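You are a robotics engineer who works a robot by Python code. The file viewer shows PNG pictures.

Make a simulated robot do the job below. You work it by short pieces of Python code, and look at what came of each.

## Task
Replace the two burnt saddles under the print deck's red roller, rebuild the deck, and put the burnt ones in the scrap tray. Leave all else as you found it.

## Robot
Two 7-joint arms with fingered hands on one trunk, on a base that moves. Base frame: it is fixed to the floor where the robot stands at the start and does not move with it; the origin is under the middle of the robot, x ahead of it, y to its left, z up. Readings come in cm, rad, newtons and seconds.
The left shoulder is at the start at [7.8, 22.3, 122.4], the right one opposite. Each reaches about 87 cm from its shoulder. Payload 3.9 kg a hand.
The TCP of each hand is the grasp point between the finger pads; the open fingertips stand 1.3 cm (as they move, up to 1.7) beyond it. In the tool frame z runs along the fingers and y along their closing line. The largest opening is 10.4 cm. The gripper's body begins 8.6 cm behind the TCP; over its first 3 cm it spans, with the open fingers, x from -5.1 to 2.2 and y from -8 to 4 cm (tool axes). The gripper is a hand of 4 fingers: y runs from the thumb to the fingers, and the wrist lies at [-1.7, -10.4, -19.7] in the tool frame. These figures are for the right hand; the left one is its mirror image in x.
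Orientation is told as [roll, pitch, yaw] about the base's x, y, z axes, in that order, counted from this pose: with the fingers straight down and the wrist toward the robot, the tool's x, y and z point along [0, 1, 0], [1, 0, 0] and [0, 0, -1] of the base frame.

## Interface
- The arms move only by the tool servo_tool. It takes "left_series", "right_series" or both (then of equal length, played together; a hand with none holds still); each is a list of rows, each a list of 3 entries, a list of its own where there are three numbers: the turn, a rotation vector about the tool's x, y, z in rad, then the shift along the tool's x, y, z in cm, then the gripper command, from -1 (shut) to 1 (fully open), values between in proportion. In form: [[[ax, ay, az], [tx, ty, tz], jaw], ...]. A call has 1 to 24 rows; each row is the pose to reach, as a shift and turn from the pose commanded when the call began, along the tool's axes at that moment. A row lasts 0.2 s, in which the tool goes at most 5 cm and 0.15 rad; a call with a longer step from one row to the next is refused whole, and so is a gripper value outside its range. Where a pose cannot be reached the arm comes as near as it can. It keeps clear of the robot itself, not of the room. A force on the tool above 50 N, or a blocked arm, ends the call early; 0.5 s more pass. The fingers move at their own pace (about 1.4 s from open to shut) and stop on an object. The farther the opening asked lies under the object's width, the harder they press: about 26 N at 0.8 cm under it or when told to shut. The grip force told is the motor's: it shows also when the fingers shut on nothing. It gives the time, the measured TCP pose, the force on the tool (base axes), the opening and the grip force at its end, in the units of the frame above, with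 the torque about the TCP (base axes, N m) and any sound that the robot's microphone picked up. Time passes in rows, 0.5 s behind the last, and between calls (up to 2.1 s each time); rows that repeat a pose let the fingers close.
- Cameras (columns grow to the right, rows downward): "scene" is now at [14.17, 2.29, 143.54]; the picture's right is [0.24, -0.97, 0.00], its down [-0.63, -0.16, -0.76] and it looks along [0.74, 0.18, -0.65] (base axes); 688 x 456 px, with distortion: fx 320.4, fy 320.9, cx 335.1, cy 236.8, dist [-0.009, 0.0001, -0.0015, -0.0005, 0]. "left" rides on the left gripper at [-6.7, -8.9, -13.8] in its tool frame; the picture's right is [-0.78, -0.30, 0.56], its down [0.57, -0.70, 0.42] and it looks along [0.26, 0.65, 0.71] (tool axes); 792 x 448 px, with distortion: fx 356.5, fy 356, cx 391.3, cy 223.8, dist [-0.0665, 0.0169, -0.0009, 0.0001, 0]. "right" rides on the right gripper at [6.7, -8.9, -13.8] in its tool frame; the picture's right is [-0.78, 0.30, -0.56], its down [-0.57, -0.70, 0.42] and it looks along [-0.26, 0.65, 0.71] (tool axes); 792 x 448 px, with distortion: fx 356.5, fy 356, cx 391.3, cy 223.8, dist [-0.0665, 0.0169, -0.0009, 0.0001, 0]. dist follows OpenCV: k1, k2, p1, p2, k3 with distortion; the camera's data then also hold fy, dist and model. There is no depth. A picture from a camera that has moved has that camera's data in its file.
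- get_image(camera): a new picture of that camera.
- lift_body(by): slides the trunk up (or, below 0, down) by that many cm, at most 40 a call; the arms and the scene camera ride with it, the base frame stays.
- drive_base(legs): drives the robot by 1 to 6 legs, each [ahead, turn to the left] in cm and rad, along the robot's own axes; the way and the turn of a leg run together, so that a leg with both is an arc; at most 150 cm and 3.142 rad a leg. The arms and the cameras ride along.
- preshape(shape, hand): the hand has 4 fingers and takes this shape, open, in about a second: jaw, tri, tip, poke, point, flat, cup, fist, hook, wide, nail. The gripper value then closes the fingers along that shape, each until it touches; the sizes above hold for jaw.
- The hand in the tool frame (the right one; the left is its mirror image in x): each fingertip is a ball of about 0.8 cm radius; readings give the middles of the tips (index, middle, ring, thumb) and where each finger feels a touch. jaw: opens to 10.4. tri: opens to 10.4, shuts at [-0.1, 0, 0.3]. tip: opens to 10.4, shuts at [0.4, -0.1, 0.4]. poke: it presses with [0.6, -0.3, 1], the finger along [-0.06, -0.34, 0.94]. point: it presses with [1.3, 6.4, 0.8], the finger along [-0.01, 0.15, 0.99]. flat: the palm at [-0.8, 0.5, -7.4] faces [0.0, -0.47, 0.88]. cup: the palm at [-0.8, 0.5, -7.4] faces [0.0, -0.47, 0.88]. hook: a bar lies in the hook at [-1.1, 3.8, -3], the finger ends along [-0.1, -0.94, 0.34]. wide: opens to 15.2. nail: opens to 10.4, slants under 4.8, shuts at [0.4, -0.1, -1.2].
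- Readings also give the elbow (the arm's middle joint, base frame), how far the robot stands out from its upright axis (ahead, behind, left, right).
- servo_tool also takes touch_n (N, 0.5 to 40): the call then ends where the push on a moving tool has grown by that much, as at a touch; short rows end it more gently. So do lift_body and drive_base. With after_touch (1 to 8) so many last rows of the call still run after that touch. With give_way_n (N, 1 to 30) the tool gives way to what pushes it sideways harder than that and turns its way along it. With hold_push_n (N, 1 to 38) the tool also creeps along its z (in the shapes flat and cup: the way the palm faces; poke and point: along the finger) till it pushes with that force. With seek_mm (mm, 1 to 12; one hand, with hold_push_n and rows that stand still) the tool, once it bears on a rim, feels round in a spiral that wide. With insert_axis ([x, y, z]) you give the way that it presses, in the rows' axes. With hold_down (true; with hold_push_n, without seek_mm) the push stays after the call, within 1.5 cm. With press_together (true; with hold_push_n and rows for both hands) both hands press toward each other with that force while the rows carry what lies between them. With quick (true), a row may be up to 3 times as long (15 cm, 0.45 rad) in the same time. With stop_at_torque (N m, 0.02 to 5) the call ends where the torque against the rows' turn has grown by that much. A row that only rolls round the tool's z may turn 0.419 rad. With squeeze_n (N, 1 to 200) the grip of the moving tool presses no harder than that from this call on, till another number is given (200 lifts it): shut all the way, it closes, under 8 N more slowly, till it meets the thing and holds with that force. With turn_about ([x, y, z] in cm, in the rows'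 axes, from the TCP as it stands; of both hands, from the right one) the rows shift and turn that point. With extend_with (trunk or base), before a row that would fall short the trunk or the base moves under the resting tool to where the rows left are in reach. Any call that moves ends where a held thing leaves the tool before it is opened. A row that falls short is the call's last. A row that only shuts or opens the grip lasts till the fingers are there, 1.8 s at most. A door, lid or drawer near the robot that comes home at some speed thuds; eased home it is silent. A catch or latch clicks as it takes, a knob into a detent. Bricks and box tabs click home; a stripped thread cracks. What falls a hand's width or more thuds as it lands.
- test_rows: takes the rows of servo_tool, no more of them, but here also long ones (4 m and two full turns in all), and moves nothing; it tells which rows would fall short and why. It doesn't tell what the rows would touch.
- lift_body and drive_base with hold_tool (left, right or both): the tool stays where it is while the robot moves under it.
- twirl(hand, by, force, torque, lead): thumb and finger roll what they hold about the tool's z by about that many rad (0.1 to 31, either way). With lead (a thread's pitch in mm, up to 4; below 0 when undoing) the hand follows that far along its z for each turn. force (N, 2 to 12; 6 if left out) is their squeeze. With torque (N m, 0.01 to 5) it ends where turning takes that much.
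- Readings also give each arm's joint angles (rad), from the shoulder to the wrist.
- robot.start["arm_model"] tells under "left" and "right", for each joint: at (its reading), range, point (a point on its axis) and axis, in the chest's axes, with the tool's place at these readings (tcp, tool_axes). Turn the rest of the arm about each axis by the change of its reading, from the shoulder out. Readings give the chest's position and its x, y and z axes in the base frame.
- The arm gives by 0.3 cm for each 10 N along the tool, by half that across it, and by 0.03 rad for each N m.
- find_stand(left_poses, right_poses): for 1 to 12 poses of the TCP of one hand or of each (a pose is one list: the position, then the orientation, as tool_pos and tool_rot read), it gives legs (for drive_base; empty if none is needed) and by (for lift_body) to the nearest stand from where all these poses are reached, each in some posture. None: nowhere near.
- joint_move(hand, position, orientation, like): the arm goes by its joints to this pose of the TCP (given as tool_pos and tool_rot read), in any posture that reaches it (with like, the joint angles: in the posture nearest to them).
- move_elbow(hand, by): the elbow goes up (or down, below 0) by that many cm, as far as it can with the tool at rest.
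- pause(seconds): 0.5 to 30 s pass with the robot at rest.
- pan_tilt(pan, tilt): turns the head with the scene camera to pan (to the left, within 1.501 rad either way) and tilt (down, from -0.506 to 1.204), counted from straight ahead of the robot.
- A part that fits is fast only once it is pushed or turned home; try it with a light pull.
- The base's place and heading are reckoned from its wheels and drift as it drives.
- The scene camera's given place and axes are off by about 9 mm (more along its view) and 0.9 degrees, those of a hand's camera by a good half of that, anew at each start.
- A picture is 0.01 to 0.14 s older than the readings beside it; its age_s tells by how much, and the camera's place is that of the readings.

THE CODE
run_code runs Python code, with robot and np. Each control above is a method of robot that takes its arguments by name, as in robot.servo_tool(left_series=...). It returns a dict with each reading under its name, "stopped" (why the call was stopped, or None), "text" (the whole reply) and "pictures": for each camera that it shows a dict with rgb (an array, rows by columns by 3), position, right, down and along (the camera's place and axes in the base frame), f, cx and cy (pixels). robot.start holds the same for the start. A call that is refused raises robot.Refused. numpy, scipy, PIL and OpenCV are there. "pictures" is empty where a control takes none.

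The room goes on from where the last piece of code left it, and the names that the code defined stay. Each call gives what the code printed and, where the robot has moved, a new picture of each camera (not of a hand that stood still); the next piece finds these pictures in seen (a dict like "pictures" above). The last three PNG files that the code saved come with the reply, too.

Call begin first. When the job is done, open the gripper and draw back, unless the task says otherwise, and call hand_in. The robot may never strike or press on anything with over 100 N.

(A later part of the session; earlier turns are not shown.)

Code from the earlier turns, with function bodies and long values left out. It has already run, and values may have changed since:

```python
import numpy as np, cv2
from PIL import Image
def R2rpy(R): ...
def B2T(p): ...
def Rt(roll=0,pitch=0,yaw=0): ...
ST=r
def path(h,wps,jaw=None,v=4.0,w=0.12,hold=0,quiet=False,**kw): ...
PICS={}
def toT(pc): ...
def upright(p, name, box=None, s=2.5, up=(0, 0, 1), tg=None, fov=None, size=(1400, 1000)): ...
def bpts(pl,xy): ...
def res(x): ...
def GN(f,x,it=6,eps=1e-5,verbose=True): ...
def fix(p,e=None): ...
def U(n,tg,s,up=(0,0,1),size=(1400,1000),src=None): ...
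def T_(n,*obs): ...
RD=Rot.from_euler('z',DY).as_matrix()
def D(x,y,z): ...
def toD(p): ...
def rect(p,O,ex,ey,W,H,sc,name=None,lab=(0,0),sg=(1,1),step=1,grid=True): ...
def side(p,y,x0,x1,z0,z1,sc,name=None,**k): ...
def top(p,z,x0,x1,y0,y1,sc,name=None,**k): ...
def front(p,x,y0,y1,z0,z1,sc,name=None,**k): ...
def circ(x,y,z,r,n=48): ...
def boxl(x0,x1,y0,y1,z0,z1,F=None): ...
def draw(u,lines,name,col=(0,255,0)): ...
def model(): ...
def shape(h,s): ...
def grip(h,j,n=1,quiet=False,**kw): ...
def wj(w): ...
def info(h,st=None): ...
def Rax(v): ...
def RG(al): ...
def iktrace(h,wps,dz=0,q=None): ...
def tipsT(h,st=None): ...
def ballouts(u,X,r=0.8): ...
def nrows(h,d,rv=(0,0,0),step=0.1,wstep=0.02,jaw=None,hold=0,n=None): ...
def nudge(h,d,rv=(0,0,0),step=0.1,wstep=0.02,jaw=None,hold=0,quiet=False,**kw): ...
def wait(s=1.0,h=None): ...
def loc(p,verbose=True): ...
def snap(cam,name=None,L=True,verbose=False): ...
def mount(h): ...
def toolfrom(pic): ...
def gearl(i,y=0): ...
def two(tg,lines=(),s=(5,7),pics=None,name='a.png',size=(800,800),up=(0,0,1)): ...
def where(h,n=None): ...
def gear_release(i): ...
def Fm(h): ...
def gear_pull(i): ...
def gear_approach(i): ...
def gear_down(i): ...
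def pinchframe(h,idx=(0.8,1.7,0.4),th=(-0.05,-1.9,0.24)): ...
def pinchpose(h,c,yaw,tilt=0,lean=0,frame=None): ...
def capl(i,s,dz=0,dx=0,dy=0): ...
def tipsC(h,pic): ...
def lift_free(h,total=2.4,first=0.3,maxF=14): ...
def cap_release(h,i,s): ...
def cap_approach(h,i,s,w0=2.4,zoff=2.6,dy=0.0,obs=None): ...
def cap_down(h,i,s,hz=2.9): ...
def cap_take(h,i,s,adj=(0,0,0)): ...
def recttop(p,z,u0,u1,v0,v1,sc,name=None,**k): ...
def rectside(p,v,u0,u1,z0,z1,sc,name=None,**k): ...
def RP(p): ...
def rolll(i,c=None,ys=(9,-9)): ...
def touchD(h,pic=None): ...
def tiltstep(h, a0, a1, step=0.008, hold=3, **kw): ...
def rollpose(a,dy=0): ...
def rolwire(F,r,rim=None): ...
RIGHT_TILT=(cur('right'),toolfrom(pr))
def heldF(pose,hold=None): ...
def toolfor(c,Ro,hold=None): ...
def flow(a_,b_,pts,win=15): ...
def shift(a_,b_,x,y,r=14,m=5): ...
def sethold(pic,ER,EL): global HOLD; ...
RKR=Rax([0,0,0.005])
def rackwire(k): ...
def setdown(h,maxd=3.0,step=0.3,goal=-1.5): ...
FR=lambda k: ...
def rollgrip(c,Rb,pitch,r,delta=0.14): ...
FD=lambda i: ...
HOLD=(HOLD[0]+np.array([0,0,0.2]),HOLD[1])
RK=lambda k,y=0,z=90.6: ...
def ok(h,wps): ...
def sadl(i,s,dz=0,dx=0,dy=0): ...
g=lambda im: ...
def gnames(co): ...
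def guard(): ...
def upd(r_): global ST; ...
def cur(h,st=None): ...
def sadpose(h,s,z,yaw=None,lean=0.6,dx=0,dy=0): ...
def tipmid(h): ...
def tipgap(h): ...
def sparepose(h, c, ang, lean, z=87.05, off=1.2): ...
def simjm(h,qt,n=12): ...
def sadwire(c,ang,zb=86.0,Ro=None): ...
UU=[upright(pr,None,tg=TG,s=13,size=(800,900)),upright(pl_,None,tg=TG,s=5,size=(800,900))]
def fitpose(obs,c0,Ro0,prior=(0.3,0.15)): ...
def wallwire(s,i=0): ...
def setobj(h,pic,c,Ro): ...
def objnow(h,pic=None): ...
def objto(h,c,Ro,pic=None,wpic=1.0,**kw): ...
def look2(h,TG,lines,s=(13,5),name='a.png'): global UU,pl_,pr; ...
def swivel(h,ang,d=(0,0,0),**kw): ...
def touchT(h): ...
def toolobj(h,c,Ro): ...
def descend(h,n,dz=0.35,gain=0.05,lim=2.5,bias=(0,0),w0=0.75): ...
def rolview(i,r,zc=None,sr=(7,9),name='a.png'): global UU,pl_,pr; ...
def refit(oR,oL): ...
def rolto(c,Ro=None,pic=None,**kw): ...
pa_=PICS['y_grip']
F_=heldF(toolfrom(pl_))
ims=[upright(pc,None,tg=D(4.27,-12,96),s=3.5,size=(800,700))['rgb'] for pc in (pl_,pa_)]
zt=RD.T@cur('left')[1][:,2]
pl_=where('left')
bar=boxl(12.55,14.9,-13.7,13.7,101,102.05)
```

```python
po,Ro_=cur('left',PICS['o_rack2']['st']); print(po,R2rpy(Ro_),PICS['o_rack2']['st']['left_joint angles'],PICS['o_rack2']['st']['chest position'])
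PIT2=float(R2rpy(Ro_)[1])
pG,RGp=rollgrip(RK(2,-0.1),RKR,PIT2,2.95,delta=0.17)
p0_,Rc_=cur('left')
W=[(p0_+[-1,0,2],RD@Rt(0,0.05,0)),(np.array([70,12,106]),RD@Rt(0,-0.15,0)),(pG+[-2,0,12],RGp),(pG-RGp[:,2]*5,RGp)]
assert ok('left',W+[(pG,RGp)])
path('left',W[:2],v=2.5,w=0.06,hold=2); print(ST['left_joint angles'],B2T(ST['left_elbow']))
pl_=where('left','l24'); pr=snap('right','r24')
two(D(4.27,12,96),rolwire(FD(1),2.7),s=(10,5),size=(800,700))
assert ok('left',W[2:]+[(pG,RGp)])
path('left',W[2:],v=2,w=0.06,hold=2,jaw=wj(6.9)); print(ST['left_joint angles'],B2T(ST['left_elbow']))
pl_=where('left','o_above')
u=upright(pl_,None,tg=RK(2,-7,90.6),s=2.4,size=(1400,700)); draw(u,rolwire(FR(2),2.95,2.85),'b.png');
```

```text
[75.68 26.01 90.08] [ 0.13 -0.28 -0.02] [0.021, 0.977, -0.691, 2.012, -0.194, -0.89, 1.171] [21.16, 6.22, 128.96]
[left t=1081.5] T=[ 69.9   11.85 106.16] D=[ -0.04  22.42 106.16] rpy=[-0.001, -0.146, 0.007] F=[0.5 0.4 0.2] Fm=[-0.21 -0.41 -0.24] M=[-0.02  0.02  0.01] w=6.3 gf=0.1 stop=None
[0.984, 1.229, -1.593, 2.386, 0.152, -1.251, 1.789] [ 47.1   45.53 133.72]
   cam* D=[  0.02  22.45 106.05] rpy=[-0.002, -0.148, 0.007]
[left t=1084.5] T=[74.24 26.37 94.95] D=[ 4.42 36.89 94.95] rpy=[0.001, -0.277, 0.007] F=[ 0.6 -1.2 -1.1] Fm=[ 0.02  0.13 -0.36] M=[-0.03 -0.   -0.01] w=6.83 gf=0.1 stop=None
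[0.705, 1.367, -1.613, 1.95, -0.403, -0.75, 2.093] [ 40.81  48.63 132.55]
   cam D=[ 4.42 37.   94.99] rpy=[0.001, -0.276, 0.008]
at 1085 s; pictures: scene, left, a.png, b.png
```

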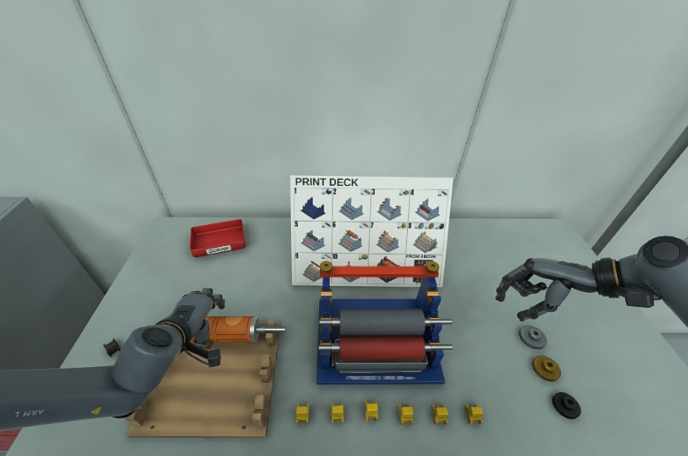

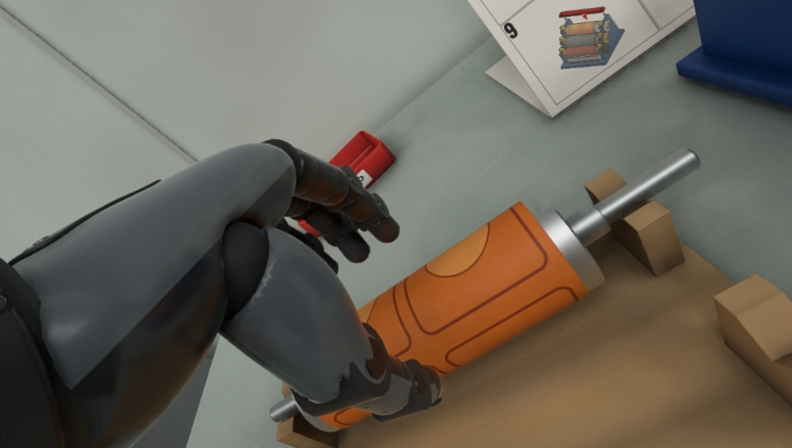

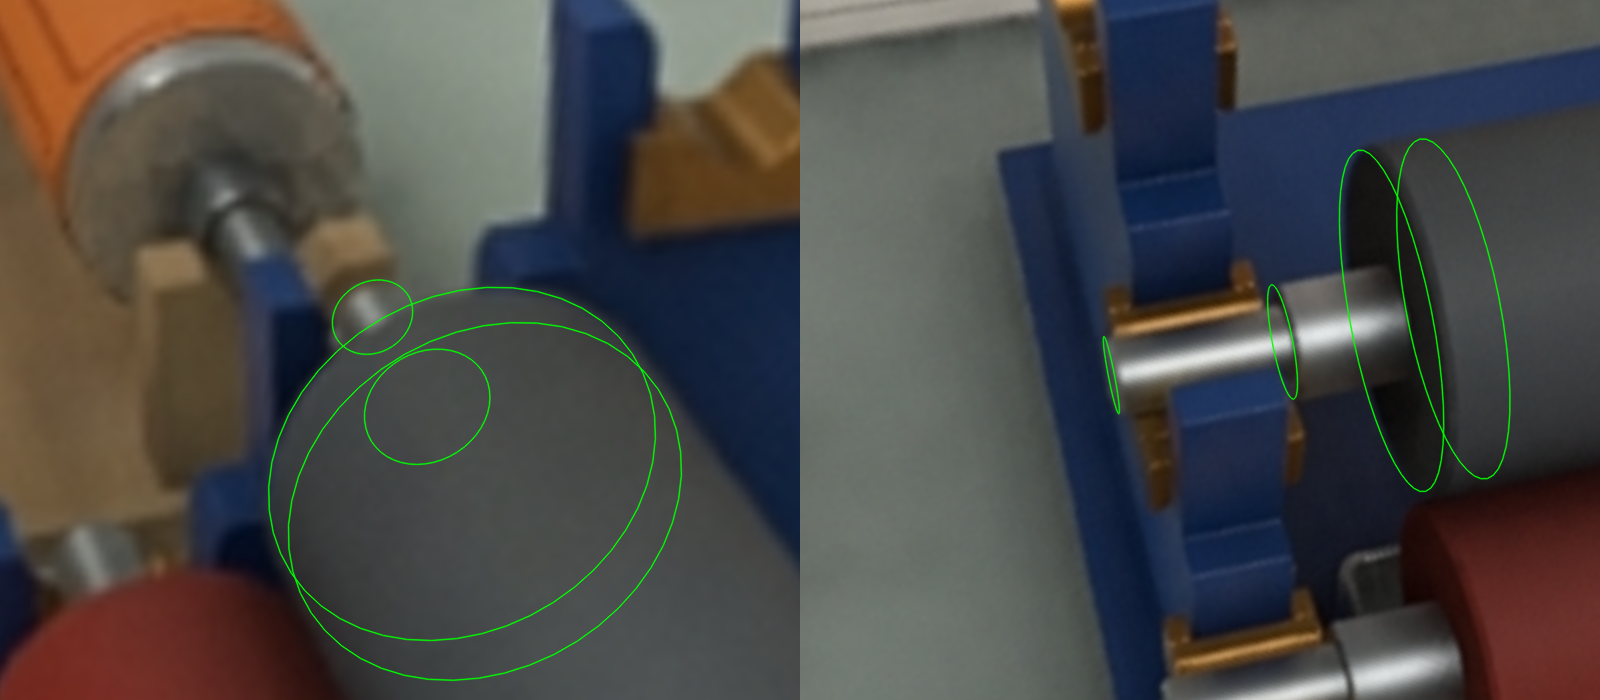

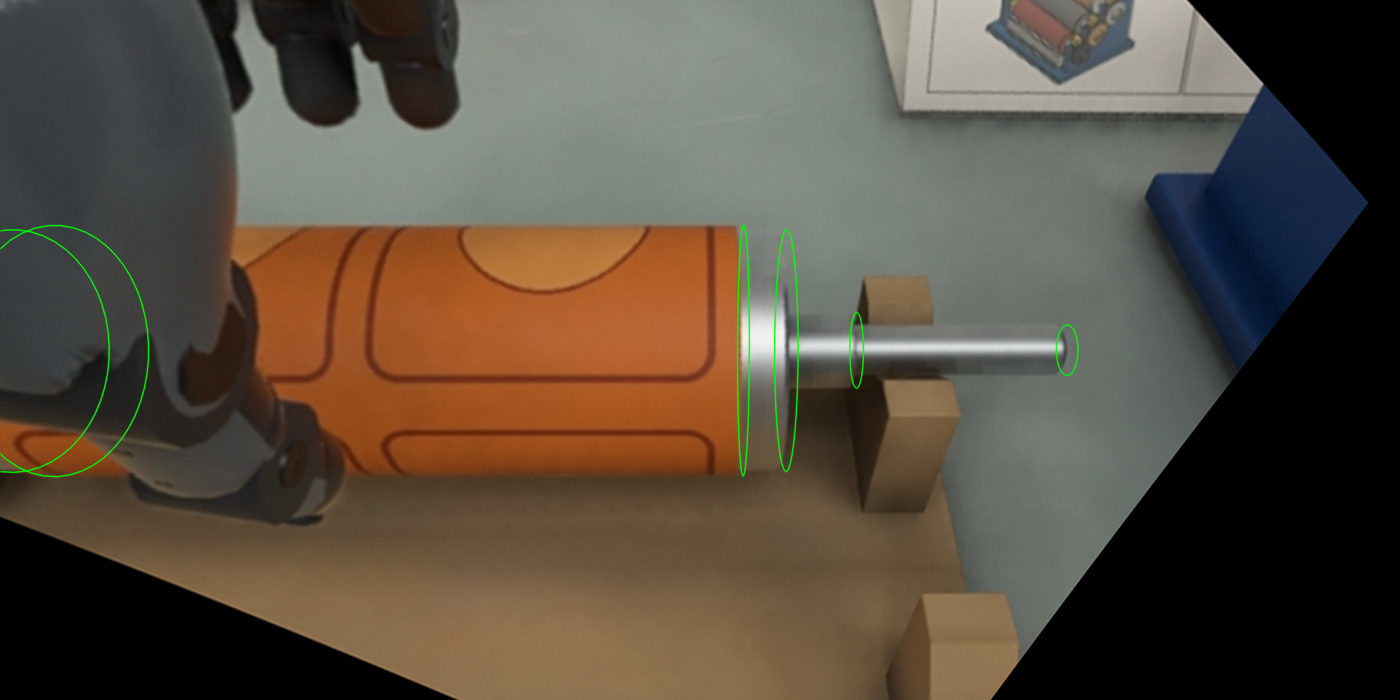

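```python
pT_,RT2=RIGHT_TILT[0]; print(PICS['o_tiltR']['st']['right_joint angles'],PICS['o_tiltR']['st']['chest position'],ST['right_joint angles'])
p0_,Rc_=cur('right')
path('right',[(p0_+[2,-5,2],None)],v=2,hold=1)
shape('right','tri'); grip('right',wj(2.6),n=2,quiet=True)
W=[(pT_-RT2[:,2]*9+[-1,0,0],RD@Rax([-0.1,0,0])@RD.T@RG(0.7)),(pT_-RT2[:,2]*8,RT2)]
Wd=[(pT_,RT2),(D(8.95,-14.95,99.5),RG(1.2))]
assert ok('right',W+Wd)
path('right',W,v=2,w=0.08,hold=2); print(ST['right_joint angles'],B2T(ST['right_elbow']))
pr=where('right')
```

```text
[0.295, 0.766, 0.021, 1.766, 1.461, -1.557, 1.707] [21.24, 6.12, 128.77] [-0.028, 1.073, 0.065, 1.78, 1.829, -1.161, -0.426]
[right t=1085.6] T=[ 73.46 -39.43 108.95] D=[  3.09 -28.9  108.95] rpy=[0.464, -0.148, 0.583] F=[0.8 0.7 0.4] M=[0.01 0.02 0.01] w=3.15 gf=0.0 stop=None
right tri [[1.22, 5.8, 0.36], [-1.07, 5.3, 0.43], [-2.96, -0.77, -5.41], [0.01, -5.88, 0.06]] 9.38
[right t=1095.2] T=[ 79.18 -32.51 107.63] D=[  8.86 -22.02 107.63] rpy=[1.01, 1.138, -0.511] F=[-0.5 -0.2  0.2] Fm=[-0.02 -0.28 -0.17] M=[ 0.01 -0.    0.01] w=2.56 gf=0.0 stop=None
[0.354, 1.154, -0.354, 1.48, 1.904, -1.23, 1.37] [ 39.15 -47.79 126.93]
   cam* D=[  8.85 -22.08 107.58] rpy=[1.011, 1.137, -0.511]
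at 1095 s; pictures: scene, right
```

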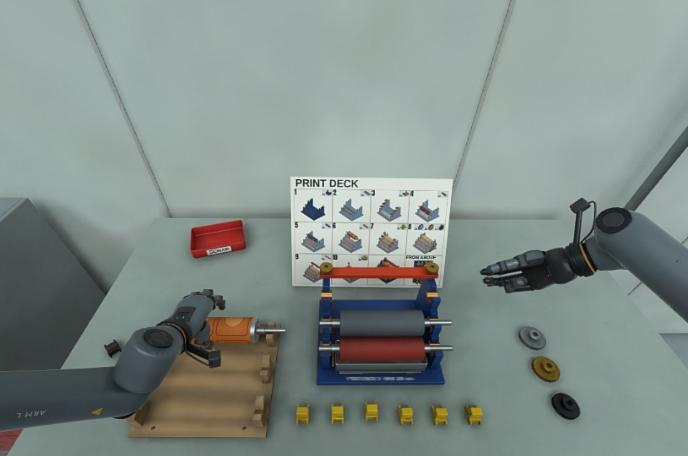

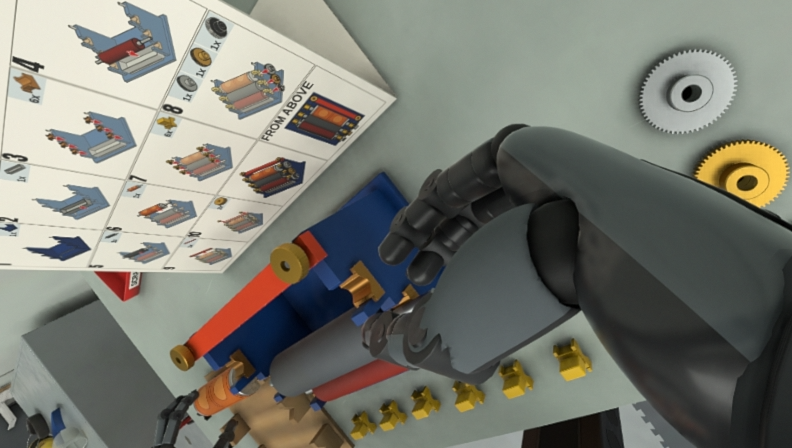

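```python
OFF2=0.15
pG,RGp=rollgrip(RK(2,OFF2-0.1),RKR,PIT2,2.95,delta=0.17)
pl_=PICS['o_above']
e=RD.T@(pG-(0.7*toolfrom(pl_)[0]+0.3*cur('left')[0])); zt=RD.T@RGp[:,2]; print(e)
nudge('left',e-zt*1.0,step=0.35,touch_n=3,quiet=True); assert not ST['stopped']
nudge('left',zt*1.0,step=0.1,touch_n=3,hold=2); touchT('left')
grip('left',-1,n=8,squeeze_n=200); touchT('left')
pl_=where('left','o_grip2')
sethold(pl_,RK(2,OFF2-15.75),RK(2,OFF2+13.35)); print(HOLD[0])
u0=upright(pl_,None,tg=RK(2,-5,90.6),s=1.5,size=(1400,600)); i0=draw(u0,rolwire(heldF(toolfrom(pl_)),2.95,2.85),'a.png')
for k in range(4): nudge('left',(0,0,0.4),step=0.1,hold=2)
nudge('left',(0,0,2.6),step=0.3,hold=3,touch_n=6); print(ST['left_fingertips'])
pl_=where('left','o_air4')
u=upright(pl_,None,tg=RK(2,-5,94.2),s=1.5,size=(1400,600)); Image.fromarray(np.vstack([i0,draw(u,rolwire(heldF(toolfrom(pl_)),2.95,2.85),'a.png')])).save('a.png')
```

```text
[ 1.18  0.04 -4.64]
[left t=1100.4] T=[75.36 26.5  90.45] D=[ 5.54 37.01 90.45] rpy=[0.002, -0.277, 0.008] F=[ 0.1 -0.9 -0.6] Fm=[ 0.04 -0.24  0.19] M=[-0.01 -0.01 -0.01] w=6.83 gf=0.0 stop=None
touchT []
[left t=1103.0] T=[75.41 26.48 90.36] D=[ 5.6  36.99 90.36] rpy=[-0.002, -0.273, 0.007] F=[ 0.6 -0.2 -0.8] Fm=[0.64 0.01 0.24] M=[ 0.02 -0.02 -0.02] w=4.78 gf=26.0 stop=None
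   tips [[-0.98, 3.31, 0.39], [1.11, 3.47, 0.38], [3.28, 3.51, -0.07], [0.01, -3.4, 0.31]]
touchT [[78.45, 25.59, 90.93], [78.39, 27.65, 90.89], [78.32, 29.88, 91.2], [72.75, 26.52, 89.43]]
   cam D=[ 5.64 37.04 90.39] rpy=[0.002, -0.277, 0.007]
[ 0.02 -0.04 -0.23]
[left t=1104.3] T=[75.42 26.59 90.37] D=[ 5.6  37.11 90.37] rpy=[-0.0, -0.271, 0.009] F=[ 0.6 -1.1 -7.9] Fm=[ 1.31 -0.71 -7.87] M=[-0.08  0.02 -0.04] w=4.72 gf=25.4 stop=None
[left t=1105.8] T=[75.59 26.55 90.87] D=[ 5.78 37.07 90.87] rpy=[-0.0, -0.273, 0.009] F=[  0.4  -0.3 -12.7] Fm=[ -0.06   0.16 -12.01] M=[-0.02 -0.03 -0.01] w=4.61 gf=25.4 stop=None
[left t=1108.0] T=[75.38 26.41 91.62] D=[ 5.57 36.92 91.62] rpy=[0.002, -0.273, 0.009] F=[  0.3   0.3 -11.3] Fm=[ -0.14   0.03 -12.06] M=[ 0.05 -0.02 -0.01] w=4.66 gf=26.0 stop=None
[left t=1109.3] T=[75.41 26.39 92.02] D=[ 5.59 36.9  92.02] rpy=[-0.0, -0.273, 0.009] F=[ -0.7   0.2 -11.9] Fm=[  0.04   0.08 -11.9 ] M=[-0.   -0.05  0.  ] w=4.66 gf=26.3 stop=None
[left t=1111.9] T=[75.4  26.47 94.47] D=[ 5.59 36.99 94.47] rpy=[-0.0, -0.273, 0.009] F=[  0.    0.5 -12. ] Fm=[ -0.11   0.13 -12.2 ] M=[0.03 0.02 0.01] w=4.66 gf=25.6 stop=None
[[-1.04, 3.32, 0.4], [1.07, 3.43, 0.34], [3.24, 3.33, 0.07], [0.01, -3.4, 0.31]]
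   cam D=[ 5.58 36.89 94.51] rpy=[0.002, -0.272, 0.008]
at 1112 s; pictures: scene, left, a.png
```

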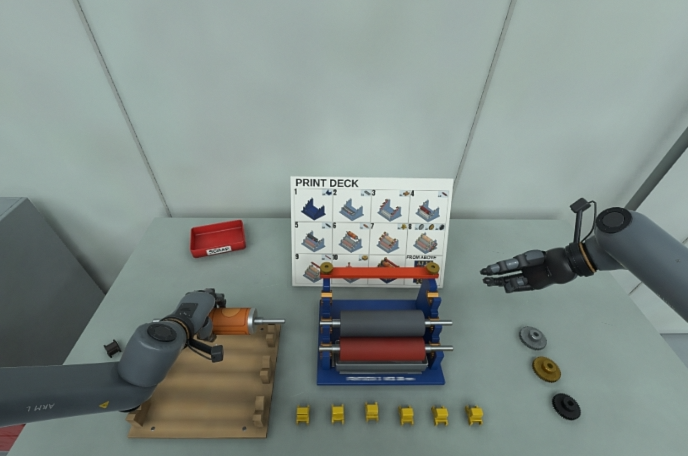

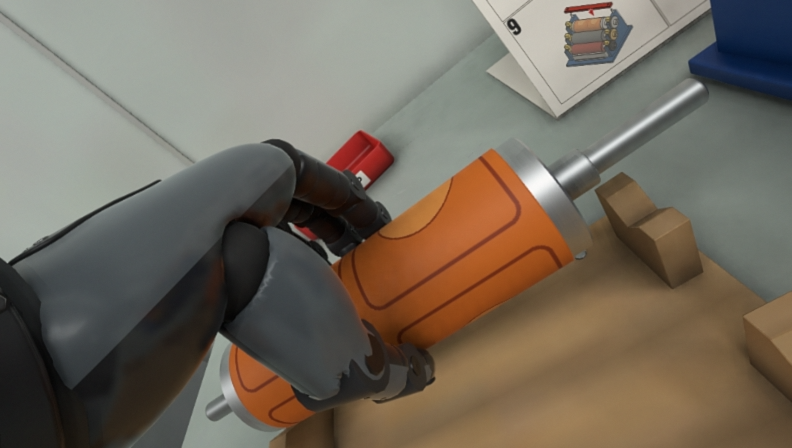

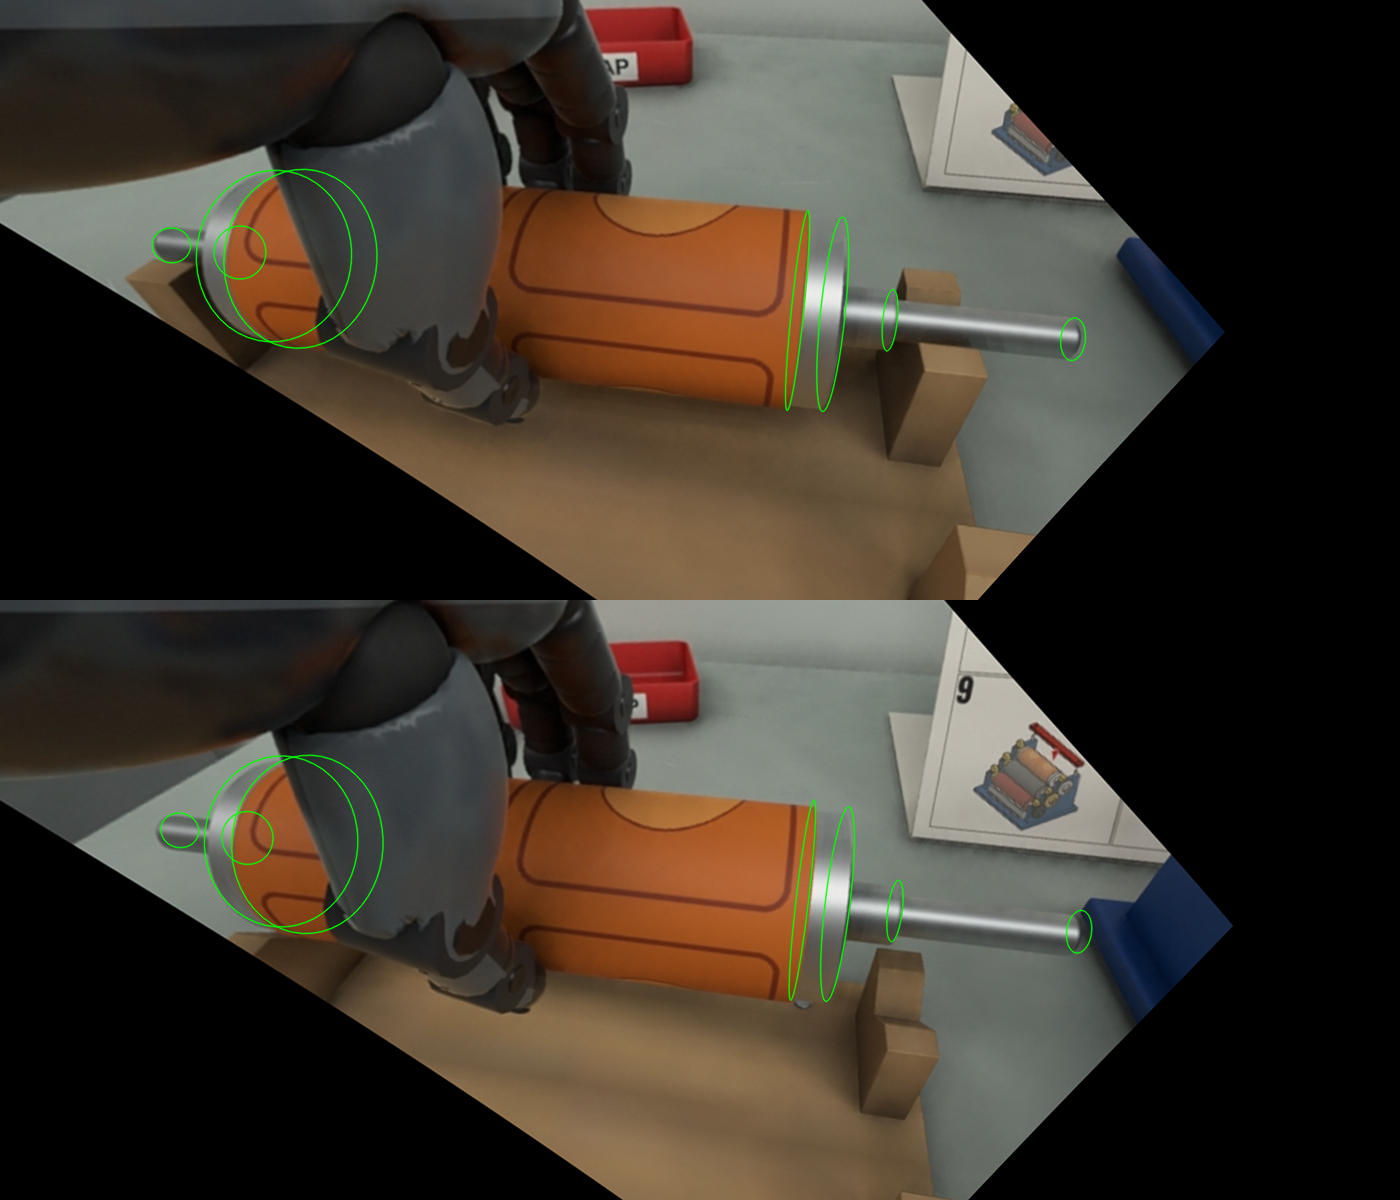

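```python
A_T=0.217; Fr=rollpose(A_T,-0.05); RoT=RD@Rax([-A_T,0,0])@Rax([0,-0.30,0]); cT=Fr(0,0,0)
W=[toolfor(RK(2,0,101),RKR),toolfor(RK(2,-3,107),RKR),toolfor(D(7,0,107.5),RD@Rax([0,-0.15,0])),toolfor(cT+[-0.7,0,4.6],RoT),toolfor(cT+[0,0,2.2],RoT)]
assert ok('left',W+[toolfor(cT,RoT)])
path('left',W[:3],v=2.2,w=0.05,hold=1); print(ST['left_fingertips'],B2T(ST['left_elbow']),ST['left_joint angles'])
assert ok('left',W[3:]+[toolfor(cT,RoT)])
path('left',W[3:],v=0.7,w=0.03,hold=3,touch_n=6); print(ST['left_fingertips'],B2T(ST['left_elbow']),ST['left_joint angles'])
def tiltview(name='a.png'):
    global pl_,pr,UU
    pl_=where('left'); pr=where('right'); F_=heldF(toolfrom(pl_)); eR=F_(0,-15.75,0); eL=F_(0,13.35,0)
    print('ends',toD(eR),toD(eL))
    UU=[upright(pr,None,tg=eR,s=4,size=(800,600)),upright(pl_,None,tg=eR+[0,2,-1],s=3,size=(800,600)),upright(pr,None,tg=D(8.91,12,100.5),s=9,size=(800,600)),upright(pl_,None,tg=D(8.91,12,100.5),s=6,size=(800,600))]
    L=rolwire(F_,2.95,2.85); L=L[:2]+L[4:]
    I_=[draw(u,L,name) for u in UU]; Image.fromarray(np.vstack([np.hstack(I_[:2]),np.hstack(I_[2:])])).save(name)
tiltview()
```

```text
[left t=1117.2] T=[ 77.07 -10.52 107.26] D=[  6.94  -0.02 107.26] rpy=[0.006, -0.429, 0.002] F=[ -0.1   0.1 -11.8] M=[ 0.   -0.03 -0.05] w=4.56 gf=26.5 stop=None
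[[-1.04, 3.32, 0.4], [1.14, 3.41, 0.4], [3.24, 3.33, 0.07], [0.0, -3.48, 0.24]] [ 57.08  25.46 125.99] [1.122, 0.389, -1.588, 1.761, 0.024, -1.539, 1.854]
[left t=1121.8] T=[ 79.17 -10.31 104.22] D=[  9.05   0.17 104.22] rpy=[-0.258, -0.563, 0.149] F=[  0.1   0.3 -12.6] Fm=[  0.09   0.08 -12.28] M=[ 0.    0.   -0.01] w=4.56 gf=26.0 stop=None
[[-1.04, 3.32, 0.4], [1.16, 3.3, 0.45], [3.24, 3.33, 0.07], [0.0, -3.48, 0.24]] [ 55.51  26.5  123.53] [1.026, 0.412, -1.656, 1.642, -0.262, -1.396, 2.159]
   cam* D=[  8.97   0.25 104.26] rpy=[-0.258, -0.564, 0.149]
   cam* D=[  8.98 -22.12 107.48] rpy=[1.012, 1.137, -0.51]
ends [  8.77 -15.07 107.83] [  8.84  13.34 101.53]
at 1122 s; pictures: scene, left, a.png
```

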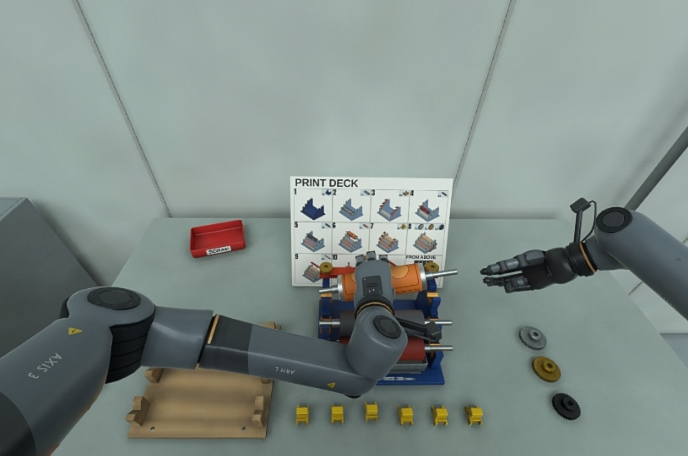

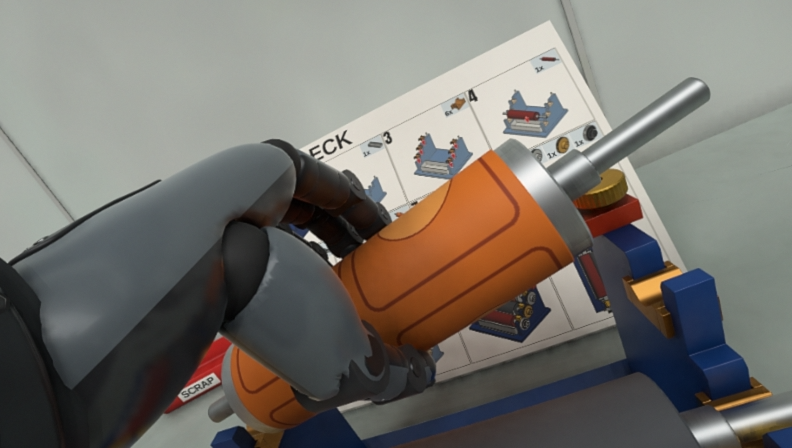

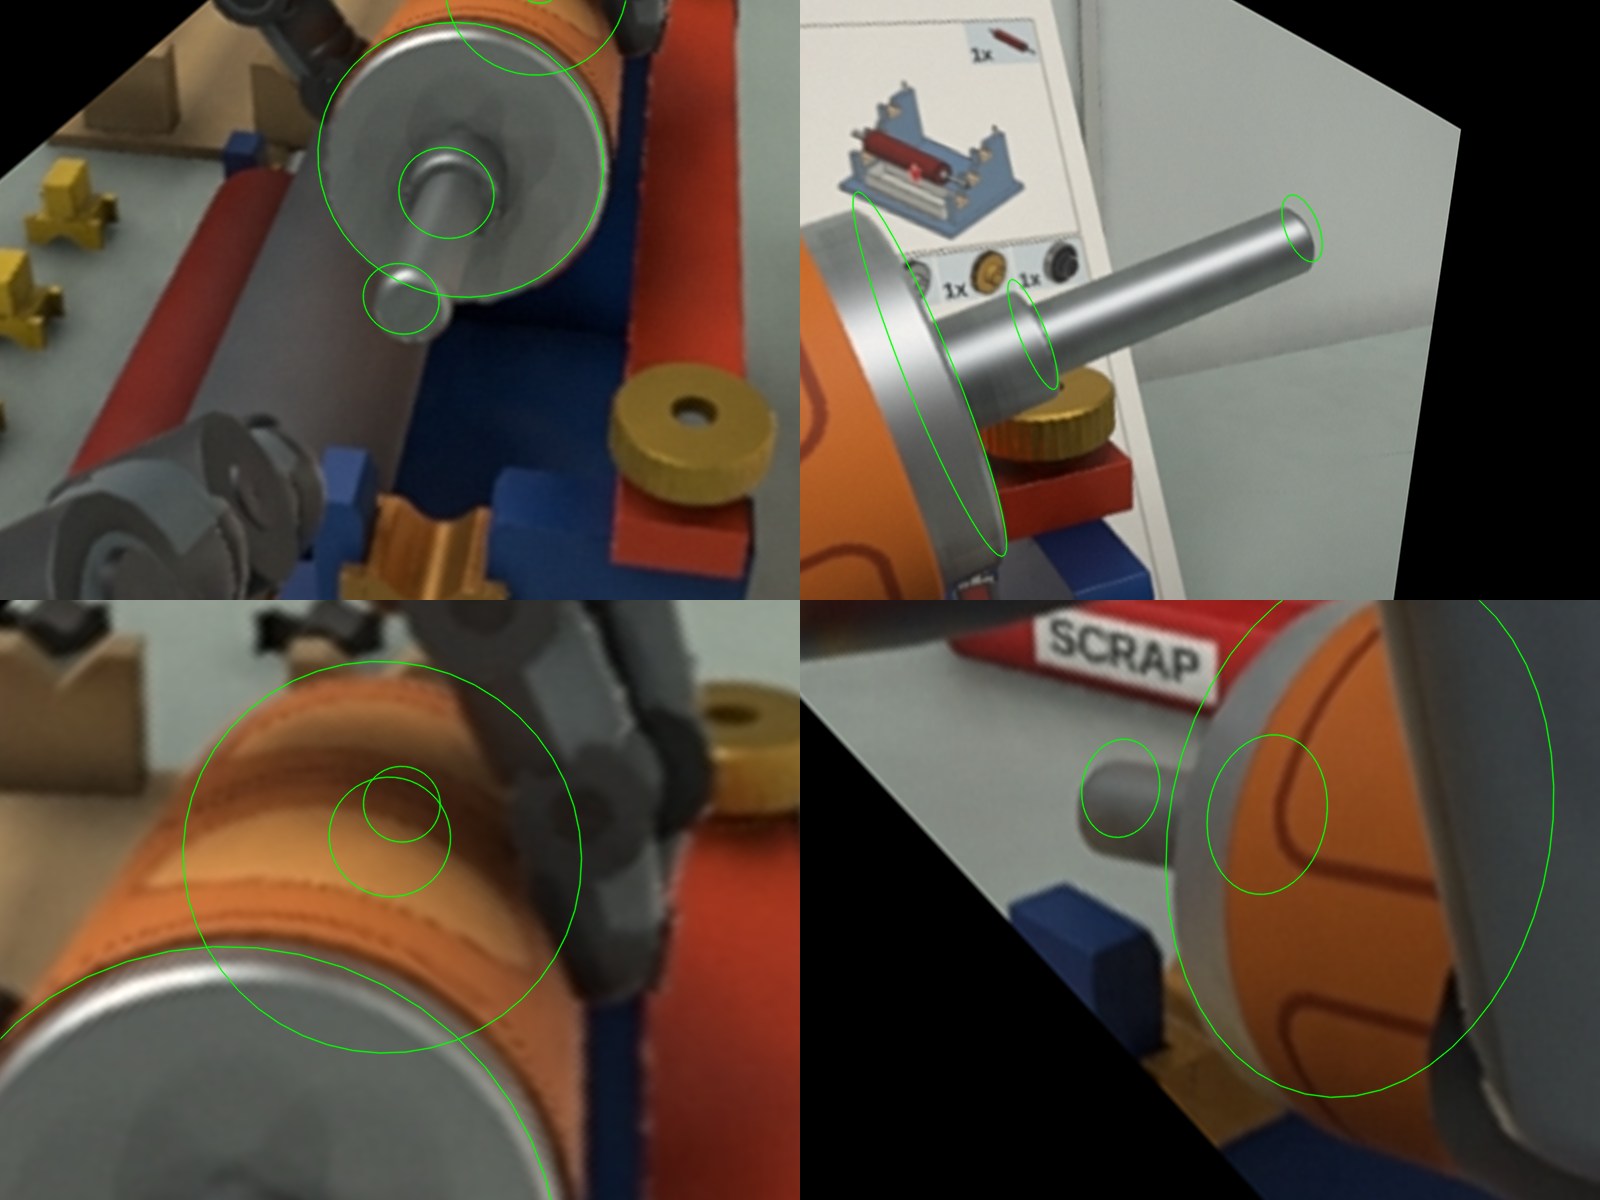

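```python
import inspect, linecache
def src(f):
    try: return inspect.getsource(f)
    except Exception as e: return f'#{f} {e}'
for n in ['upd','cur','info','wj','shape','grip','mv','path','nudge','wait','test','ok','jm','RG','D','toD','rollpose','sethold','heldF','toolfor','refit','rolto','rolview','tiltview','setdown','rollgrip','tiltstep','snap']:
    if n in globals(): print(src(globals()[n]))
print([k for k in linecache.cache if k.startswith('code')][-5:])
```

```text
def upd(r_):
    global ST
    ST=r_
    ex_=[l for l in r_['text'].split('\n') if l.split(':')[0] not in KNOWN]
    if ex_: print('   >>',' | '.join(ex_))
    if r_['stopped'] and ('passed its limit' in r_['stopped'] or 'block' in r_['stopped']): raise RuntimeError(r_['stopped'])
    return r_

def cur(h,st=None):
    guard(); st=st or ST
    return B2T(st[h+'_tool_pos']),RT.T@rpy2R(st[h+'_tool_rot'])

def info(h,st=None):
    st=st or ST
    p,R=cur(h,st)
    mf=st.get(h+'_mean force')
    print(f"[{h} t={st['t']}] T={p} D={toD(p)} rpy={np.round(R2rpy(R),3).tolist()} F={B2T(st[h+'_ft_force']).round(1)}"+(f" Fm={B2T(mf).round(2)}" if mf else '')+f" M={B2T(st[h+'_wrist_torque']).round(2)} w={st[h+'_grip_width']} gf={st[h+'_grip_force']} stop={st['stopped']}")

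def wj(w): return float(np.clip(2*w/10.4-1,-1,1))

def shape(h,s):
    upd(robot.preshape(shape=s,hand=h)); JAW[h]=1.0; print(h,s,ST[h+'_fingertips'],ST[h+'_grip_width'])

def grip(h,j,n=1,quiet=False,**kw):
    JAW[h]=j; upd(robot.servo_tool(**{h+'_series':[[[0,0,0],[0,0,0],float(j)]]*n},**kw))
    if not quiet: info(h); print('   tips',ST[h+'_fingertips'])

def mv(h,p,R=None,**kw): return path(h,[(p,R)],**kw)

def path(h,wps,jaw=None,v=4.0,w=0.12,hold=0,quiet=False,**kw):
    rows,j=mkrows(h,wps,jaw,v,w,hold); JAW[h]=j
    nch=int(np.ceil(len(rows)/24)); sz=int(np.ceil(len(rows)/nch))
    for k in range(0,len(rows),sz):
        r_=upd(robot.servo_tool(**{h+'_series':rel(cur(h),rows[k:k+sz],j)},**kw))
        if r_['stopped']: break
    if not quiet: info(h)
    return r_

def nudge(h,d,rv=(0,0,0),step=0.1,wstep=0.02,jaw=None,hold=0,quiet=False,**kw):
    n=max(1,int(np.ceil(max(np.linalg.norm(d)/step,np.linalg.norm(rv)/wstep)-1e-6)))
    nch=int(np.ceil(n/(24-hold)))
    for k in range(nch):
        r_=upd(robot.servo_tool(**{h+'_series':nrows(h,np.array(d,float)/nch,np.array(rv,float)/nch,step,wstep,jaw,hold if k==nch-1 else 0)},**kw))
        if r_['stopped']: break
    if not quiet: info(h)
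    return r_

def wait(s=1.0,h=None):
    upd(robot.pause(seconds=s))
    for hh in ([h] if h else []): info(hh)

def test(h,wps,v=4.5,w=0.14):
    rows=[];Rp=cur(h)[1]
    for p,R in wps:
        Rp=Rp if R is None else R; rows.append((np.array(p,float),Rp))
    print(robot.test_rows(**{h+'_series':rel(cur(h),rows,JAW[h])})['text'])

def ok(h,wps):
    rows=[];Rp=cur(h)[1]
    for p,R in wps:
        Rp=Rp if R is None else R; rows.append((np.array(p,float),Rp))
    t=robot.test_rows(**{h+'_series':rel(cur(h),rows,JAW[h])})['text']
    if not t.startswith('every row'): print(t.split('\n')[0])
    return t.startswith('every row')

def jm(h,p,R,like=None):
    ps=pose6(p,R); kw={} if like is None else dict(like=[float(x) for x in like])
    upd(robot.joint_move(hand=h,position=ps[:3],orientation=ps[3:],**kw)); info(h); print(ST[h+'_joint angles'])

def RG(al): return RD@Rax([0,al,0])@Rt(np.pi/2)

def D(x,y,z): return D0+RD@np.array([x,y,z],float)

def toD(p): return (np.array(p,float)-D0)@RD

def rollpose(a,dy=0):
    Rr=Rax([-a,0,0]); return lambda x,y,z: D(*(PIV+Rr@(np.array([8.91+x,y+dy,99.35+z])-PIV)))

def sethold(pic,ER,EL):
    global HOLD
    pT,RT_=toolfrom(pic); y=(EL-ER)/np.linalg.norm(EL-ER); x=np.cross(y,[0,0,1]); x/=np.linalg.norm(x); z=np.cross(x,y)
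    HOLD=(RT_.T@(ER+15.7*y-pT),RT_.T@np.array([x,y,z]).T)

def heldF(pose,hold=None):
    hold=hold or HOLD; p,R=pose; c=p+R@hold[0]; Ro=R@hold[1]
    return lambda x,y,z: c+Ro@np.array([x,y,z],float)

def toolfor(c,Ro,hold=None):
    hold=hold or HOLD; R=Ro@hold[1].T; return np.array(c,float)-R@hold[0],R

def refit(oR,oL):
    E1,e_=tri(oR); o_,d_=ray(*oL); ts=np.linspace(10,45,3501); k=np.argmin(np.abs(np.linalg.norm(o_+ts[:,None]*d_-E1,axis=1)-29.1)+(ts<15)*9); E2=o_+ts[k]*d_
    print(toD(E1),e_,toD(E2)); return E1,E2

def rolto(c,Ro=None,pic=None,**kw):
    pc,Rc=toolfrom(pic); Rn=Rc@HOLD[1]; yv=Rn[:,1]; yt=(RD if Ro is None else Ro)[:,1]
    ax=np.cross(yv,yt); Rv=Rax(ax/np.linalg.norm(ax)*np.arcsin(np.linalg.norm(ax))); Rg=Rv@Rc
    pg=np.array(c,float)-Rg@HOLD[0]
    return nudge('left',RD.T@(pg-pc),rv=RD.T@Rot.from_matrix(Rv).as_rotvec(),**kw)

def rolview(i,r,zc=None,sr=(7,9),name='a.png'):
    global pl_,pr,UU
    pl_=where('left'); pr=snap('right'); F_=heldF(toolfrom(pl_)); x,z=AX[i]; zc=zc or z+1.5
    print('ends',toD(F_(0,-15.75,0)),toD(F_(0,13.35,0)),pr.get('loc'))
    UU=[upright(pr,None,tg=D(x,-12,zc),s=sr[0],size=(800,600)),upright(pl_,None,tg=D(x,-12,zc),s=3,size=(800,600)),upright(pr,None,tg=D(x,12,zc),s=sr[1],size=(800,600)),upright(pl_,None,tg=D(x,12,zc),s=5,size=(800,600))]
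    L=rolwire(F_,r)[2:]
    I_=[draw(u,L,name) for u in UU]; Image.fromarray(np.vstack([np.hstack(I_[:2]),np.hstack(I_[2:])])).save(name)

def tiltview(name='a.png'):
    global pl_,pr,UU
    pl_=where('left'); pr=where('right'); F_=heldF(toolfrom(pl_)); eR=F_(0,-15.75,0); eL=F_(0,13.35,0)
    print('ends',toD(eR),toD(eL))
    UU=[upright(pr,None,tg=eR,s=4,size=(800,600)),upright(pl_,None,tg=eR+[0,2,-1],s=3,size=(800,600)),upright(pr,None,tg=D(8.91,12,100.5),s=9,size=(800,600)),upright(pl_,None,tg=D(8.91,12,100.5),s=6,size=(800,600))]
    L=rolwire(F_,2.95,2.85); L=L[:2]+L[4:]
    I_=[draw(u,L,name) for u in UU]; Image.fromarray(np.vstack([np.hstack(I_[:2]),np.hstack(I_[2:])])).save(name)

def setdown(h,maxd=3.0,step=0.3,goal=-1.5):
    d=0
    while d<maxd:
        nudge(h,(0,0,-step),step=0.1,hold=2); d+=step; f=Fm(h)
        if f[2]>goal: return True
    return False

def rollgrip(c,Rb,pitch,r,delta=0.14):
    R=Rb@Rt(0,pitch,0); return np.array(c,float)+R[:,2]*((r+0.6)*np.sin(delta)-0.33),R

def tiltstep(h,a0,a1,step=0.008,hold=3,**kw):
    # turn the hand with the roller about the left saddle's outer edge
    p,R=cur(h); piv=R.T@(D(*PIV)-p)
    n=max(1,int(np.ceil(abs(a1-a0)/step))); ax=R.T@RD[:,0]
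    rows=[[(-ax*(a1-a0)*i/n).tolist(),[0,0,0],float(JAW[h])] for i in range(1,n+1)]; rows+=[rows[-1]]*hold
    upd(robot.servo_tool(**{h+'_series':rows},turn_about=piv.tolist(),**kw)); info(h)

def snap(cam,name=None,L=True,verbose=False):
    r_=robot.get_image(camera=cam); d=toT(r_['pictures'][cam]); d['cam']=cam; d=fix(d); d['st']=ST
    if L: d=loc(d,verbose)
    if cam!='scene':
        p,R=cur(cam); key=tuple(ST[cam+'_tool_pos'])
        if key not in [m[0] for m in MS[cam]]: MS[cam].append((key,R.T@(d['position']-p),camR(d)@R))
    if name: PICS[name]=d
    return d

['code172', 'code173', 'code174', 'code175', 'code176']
at 1122 s; pictures: none, as the robot has not moved
```

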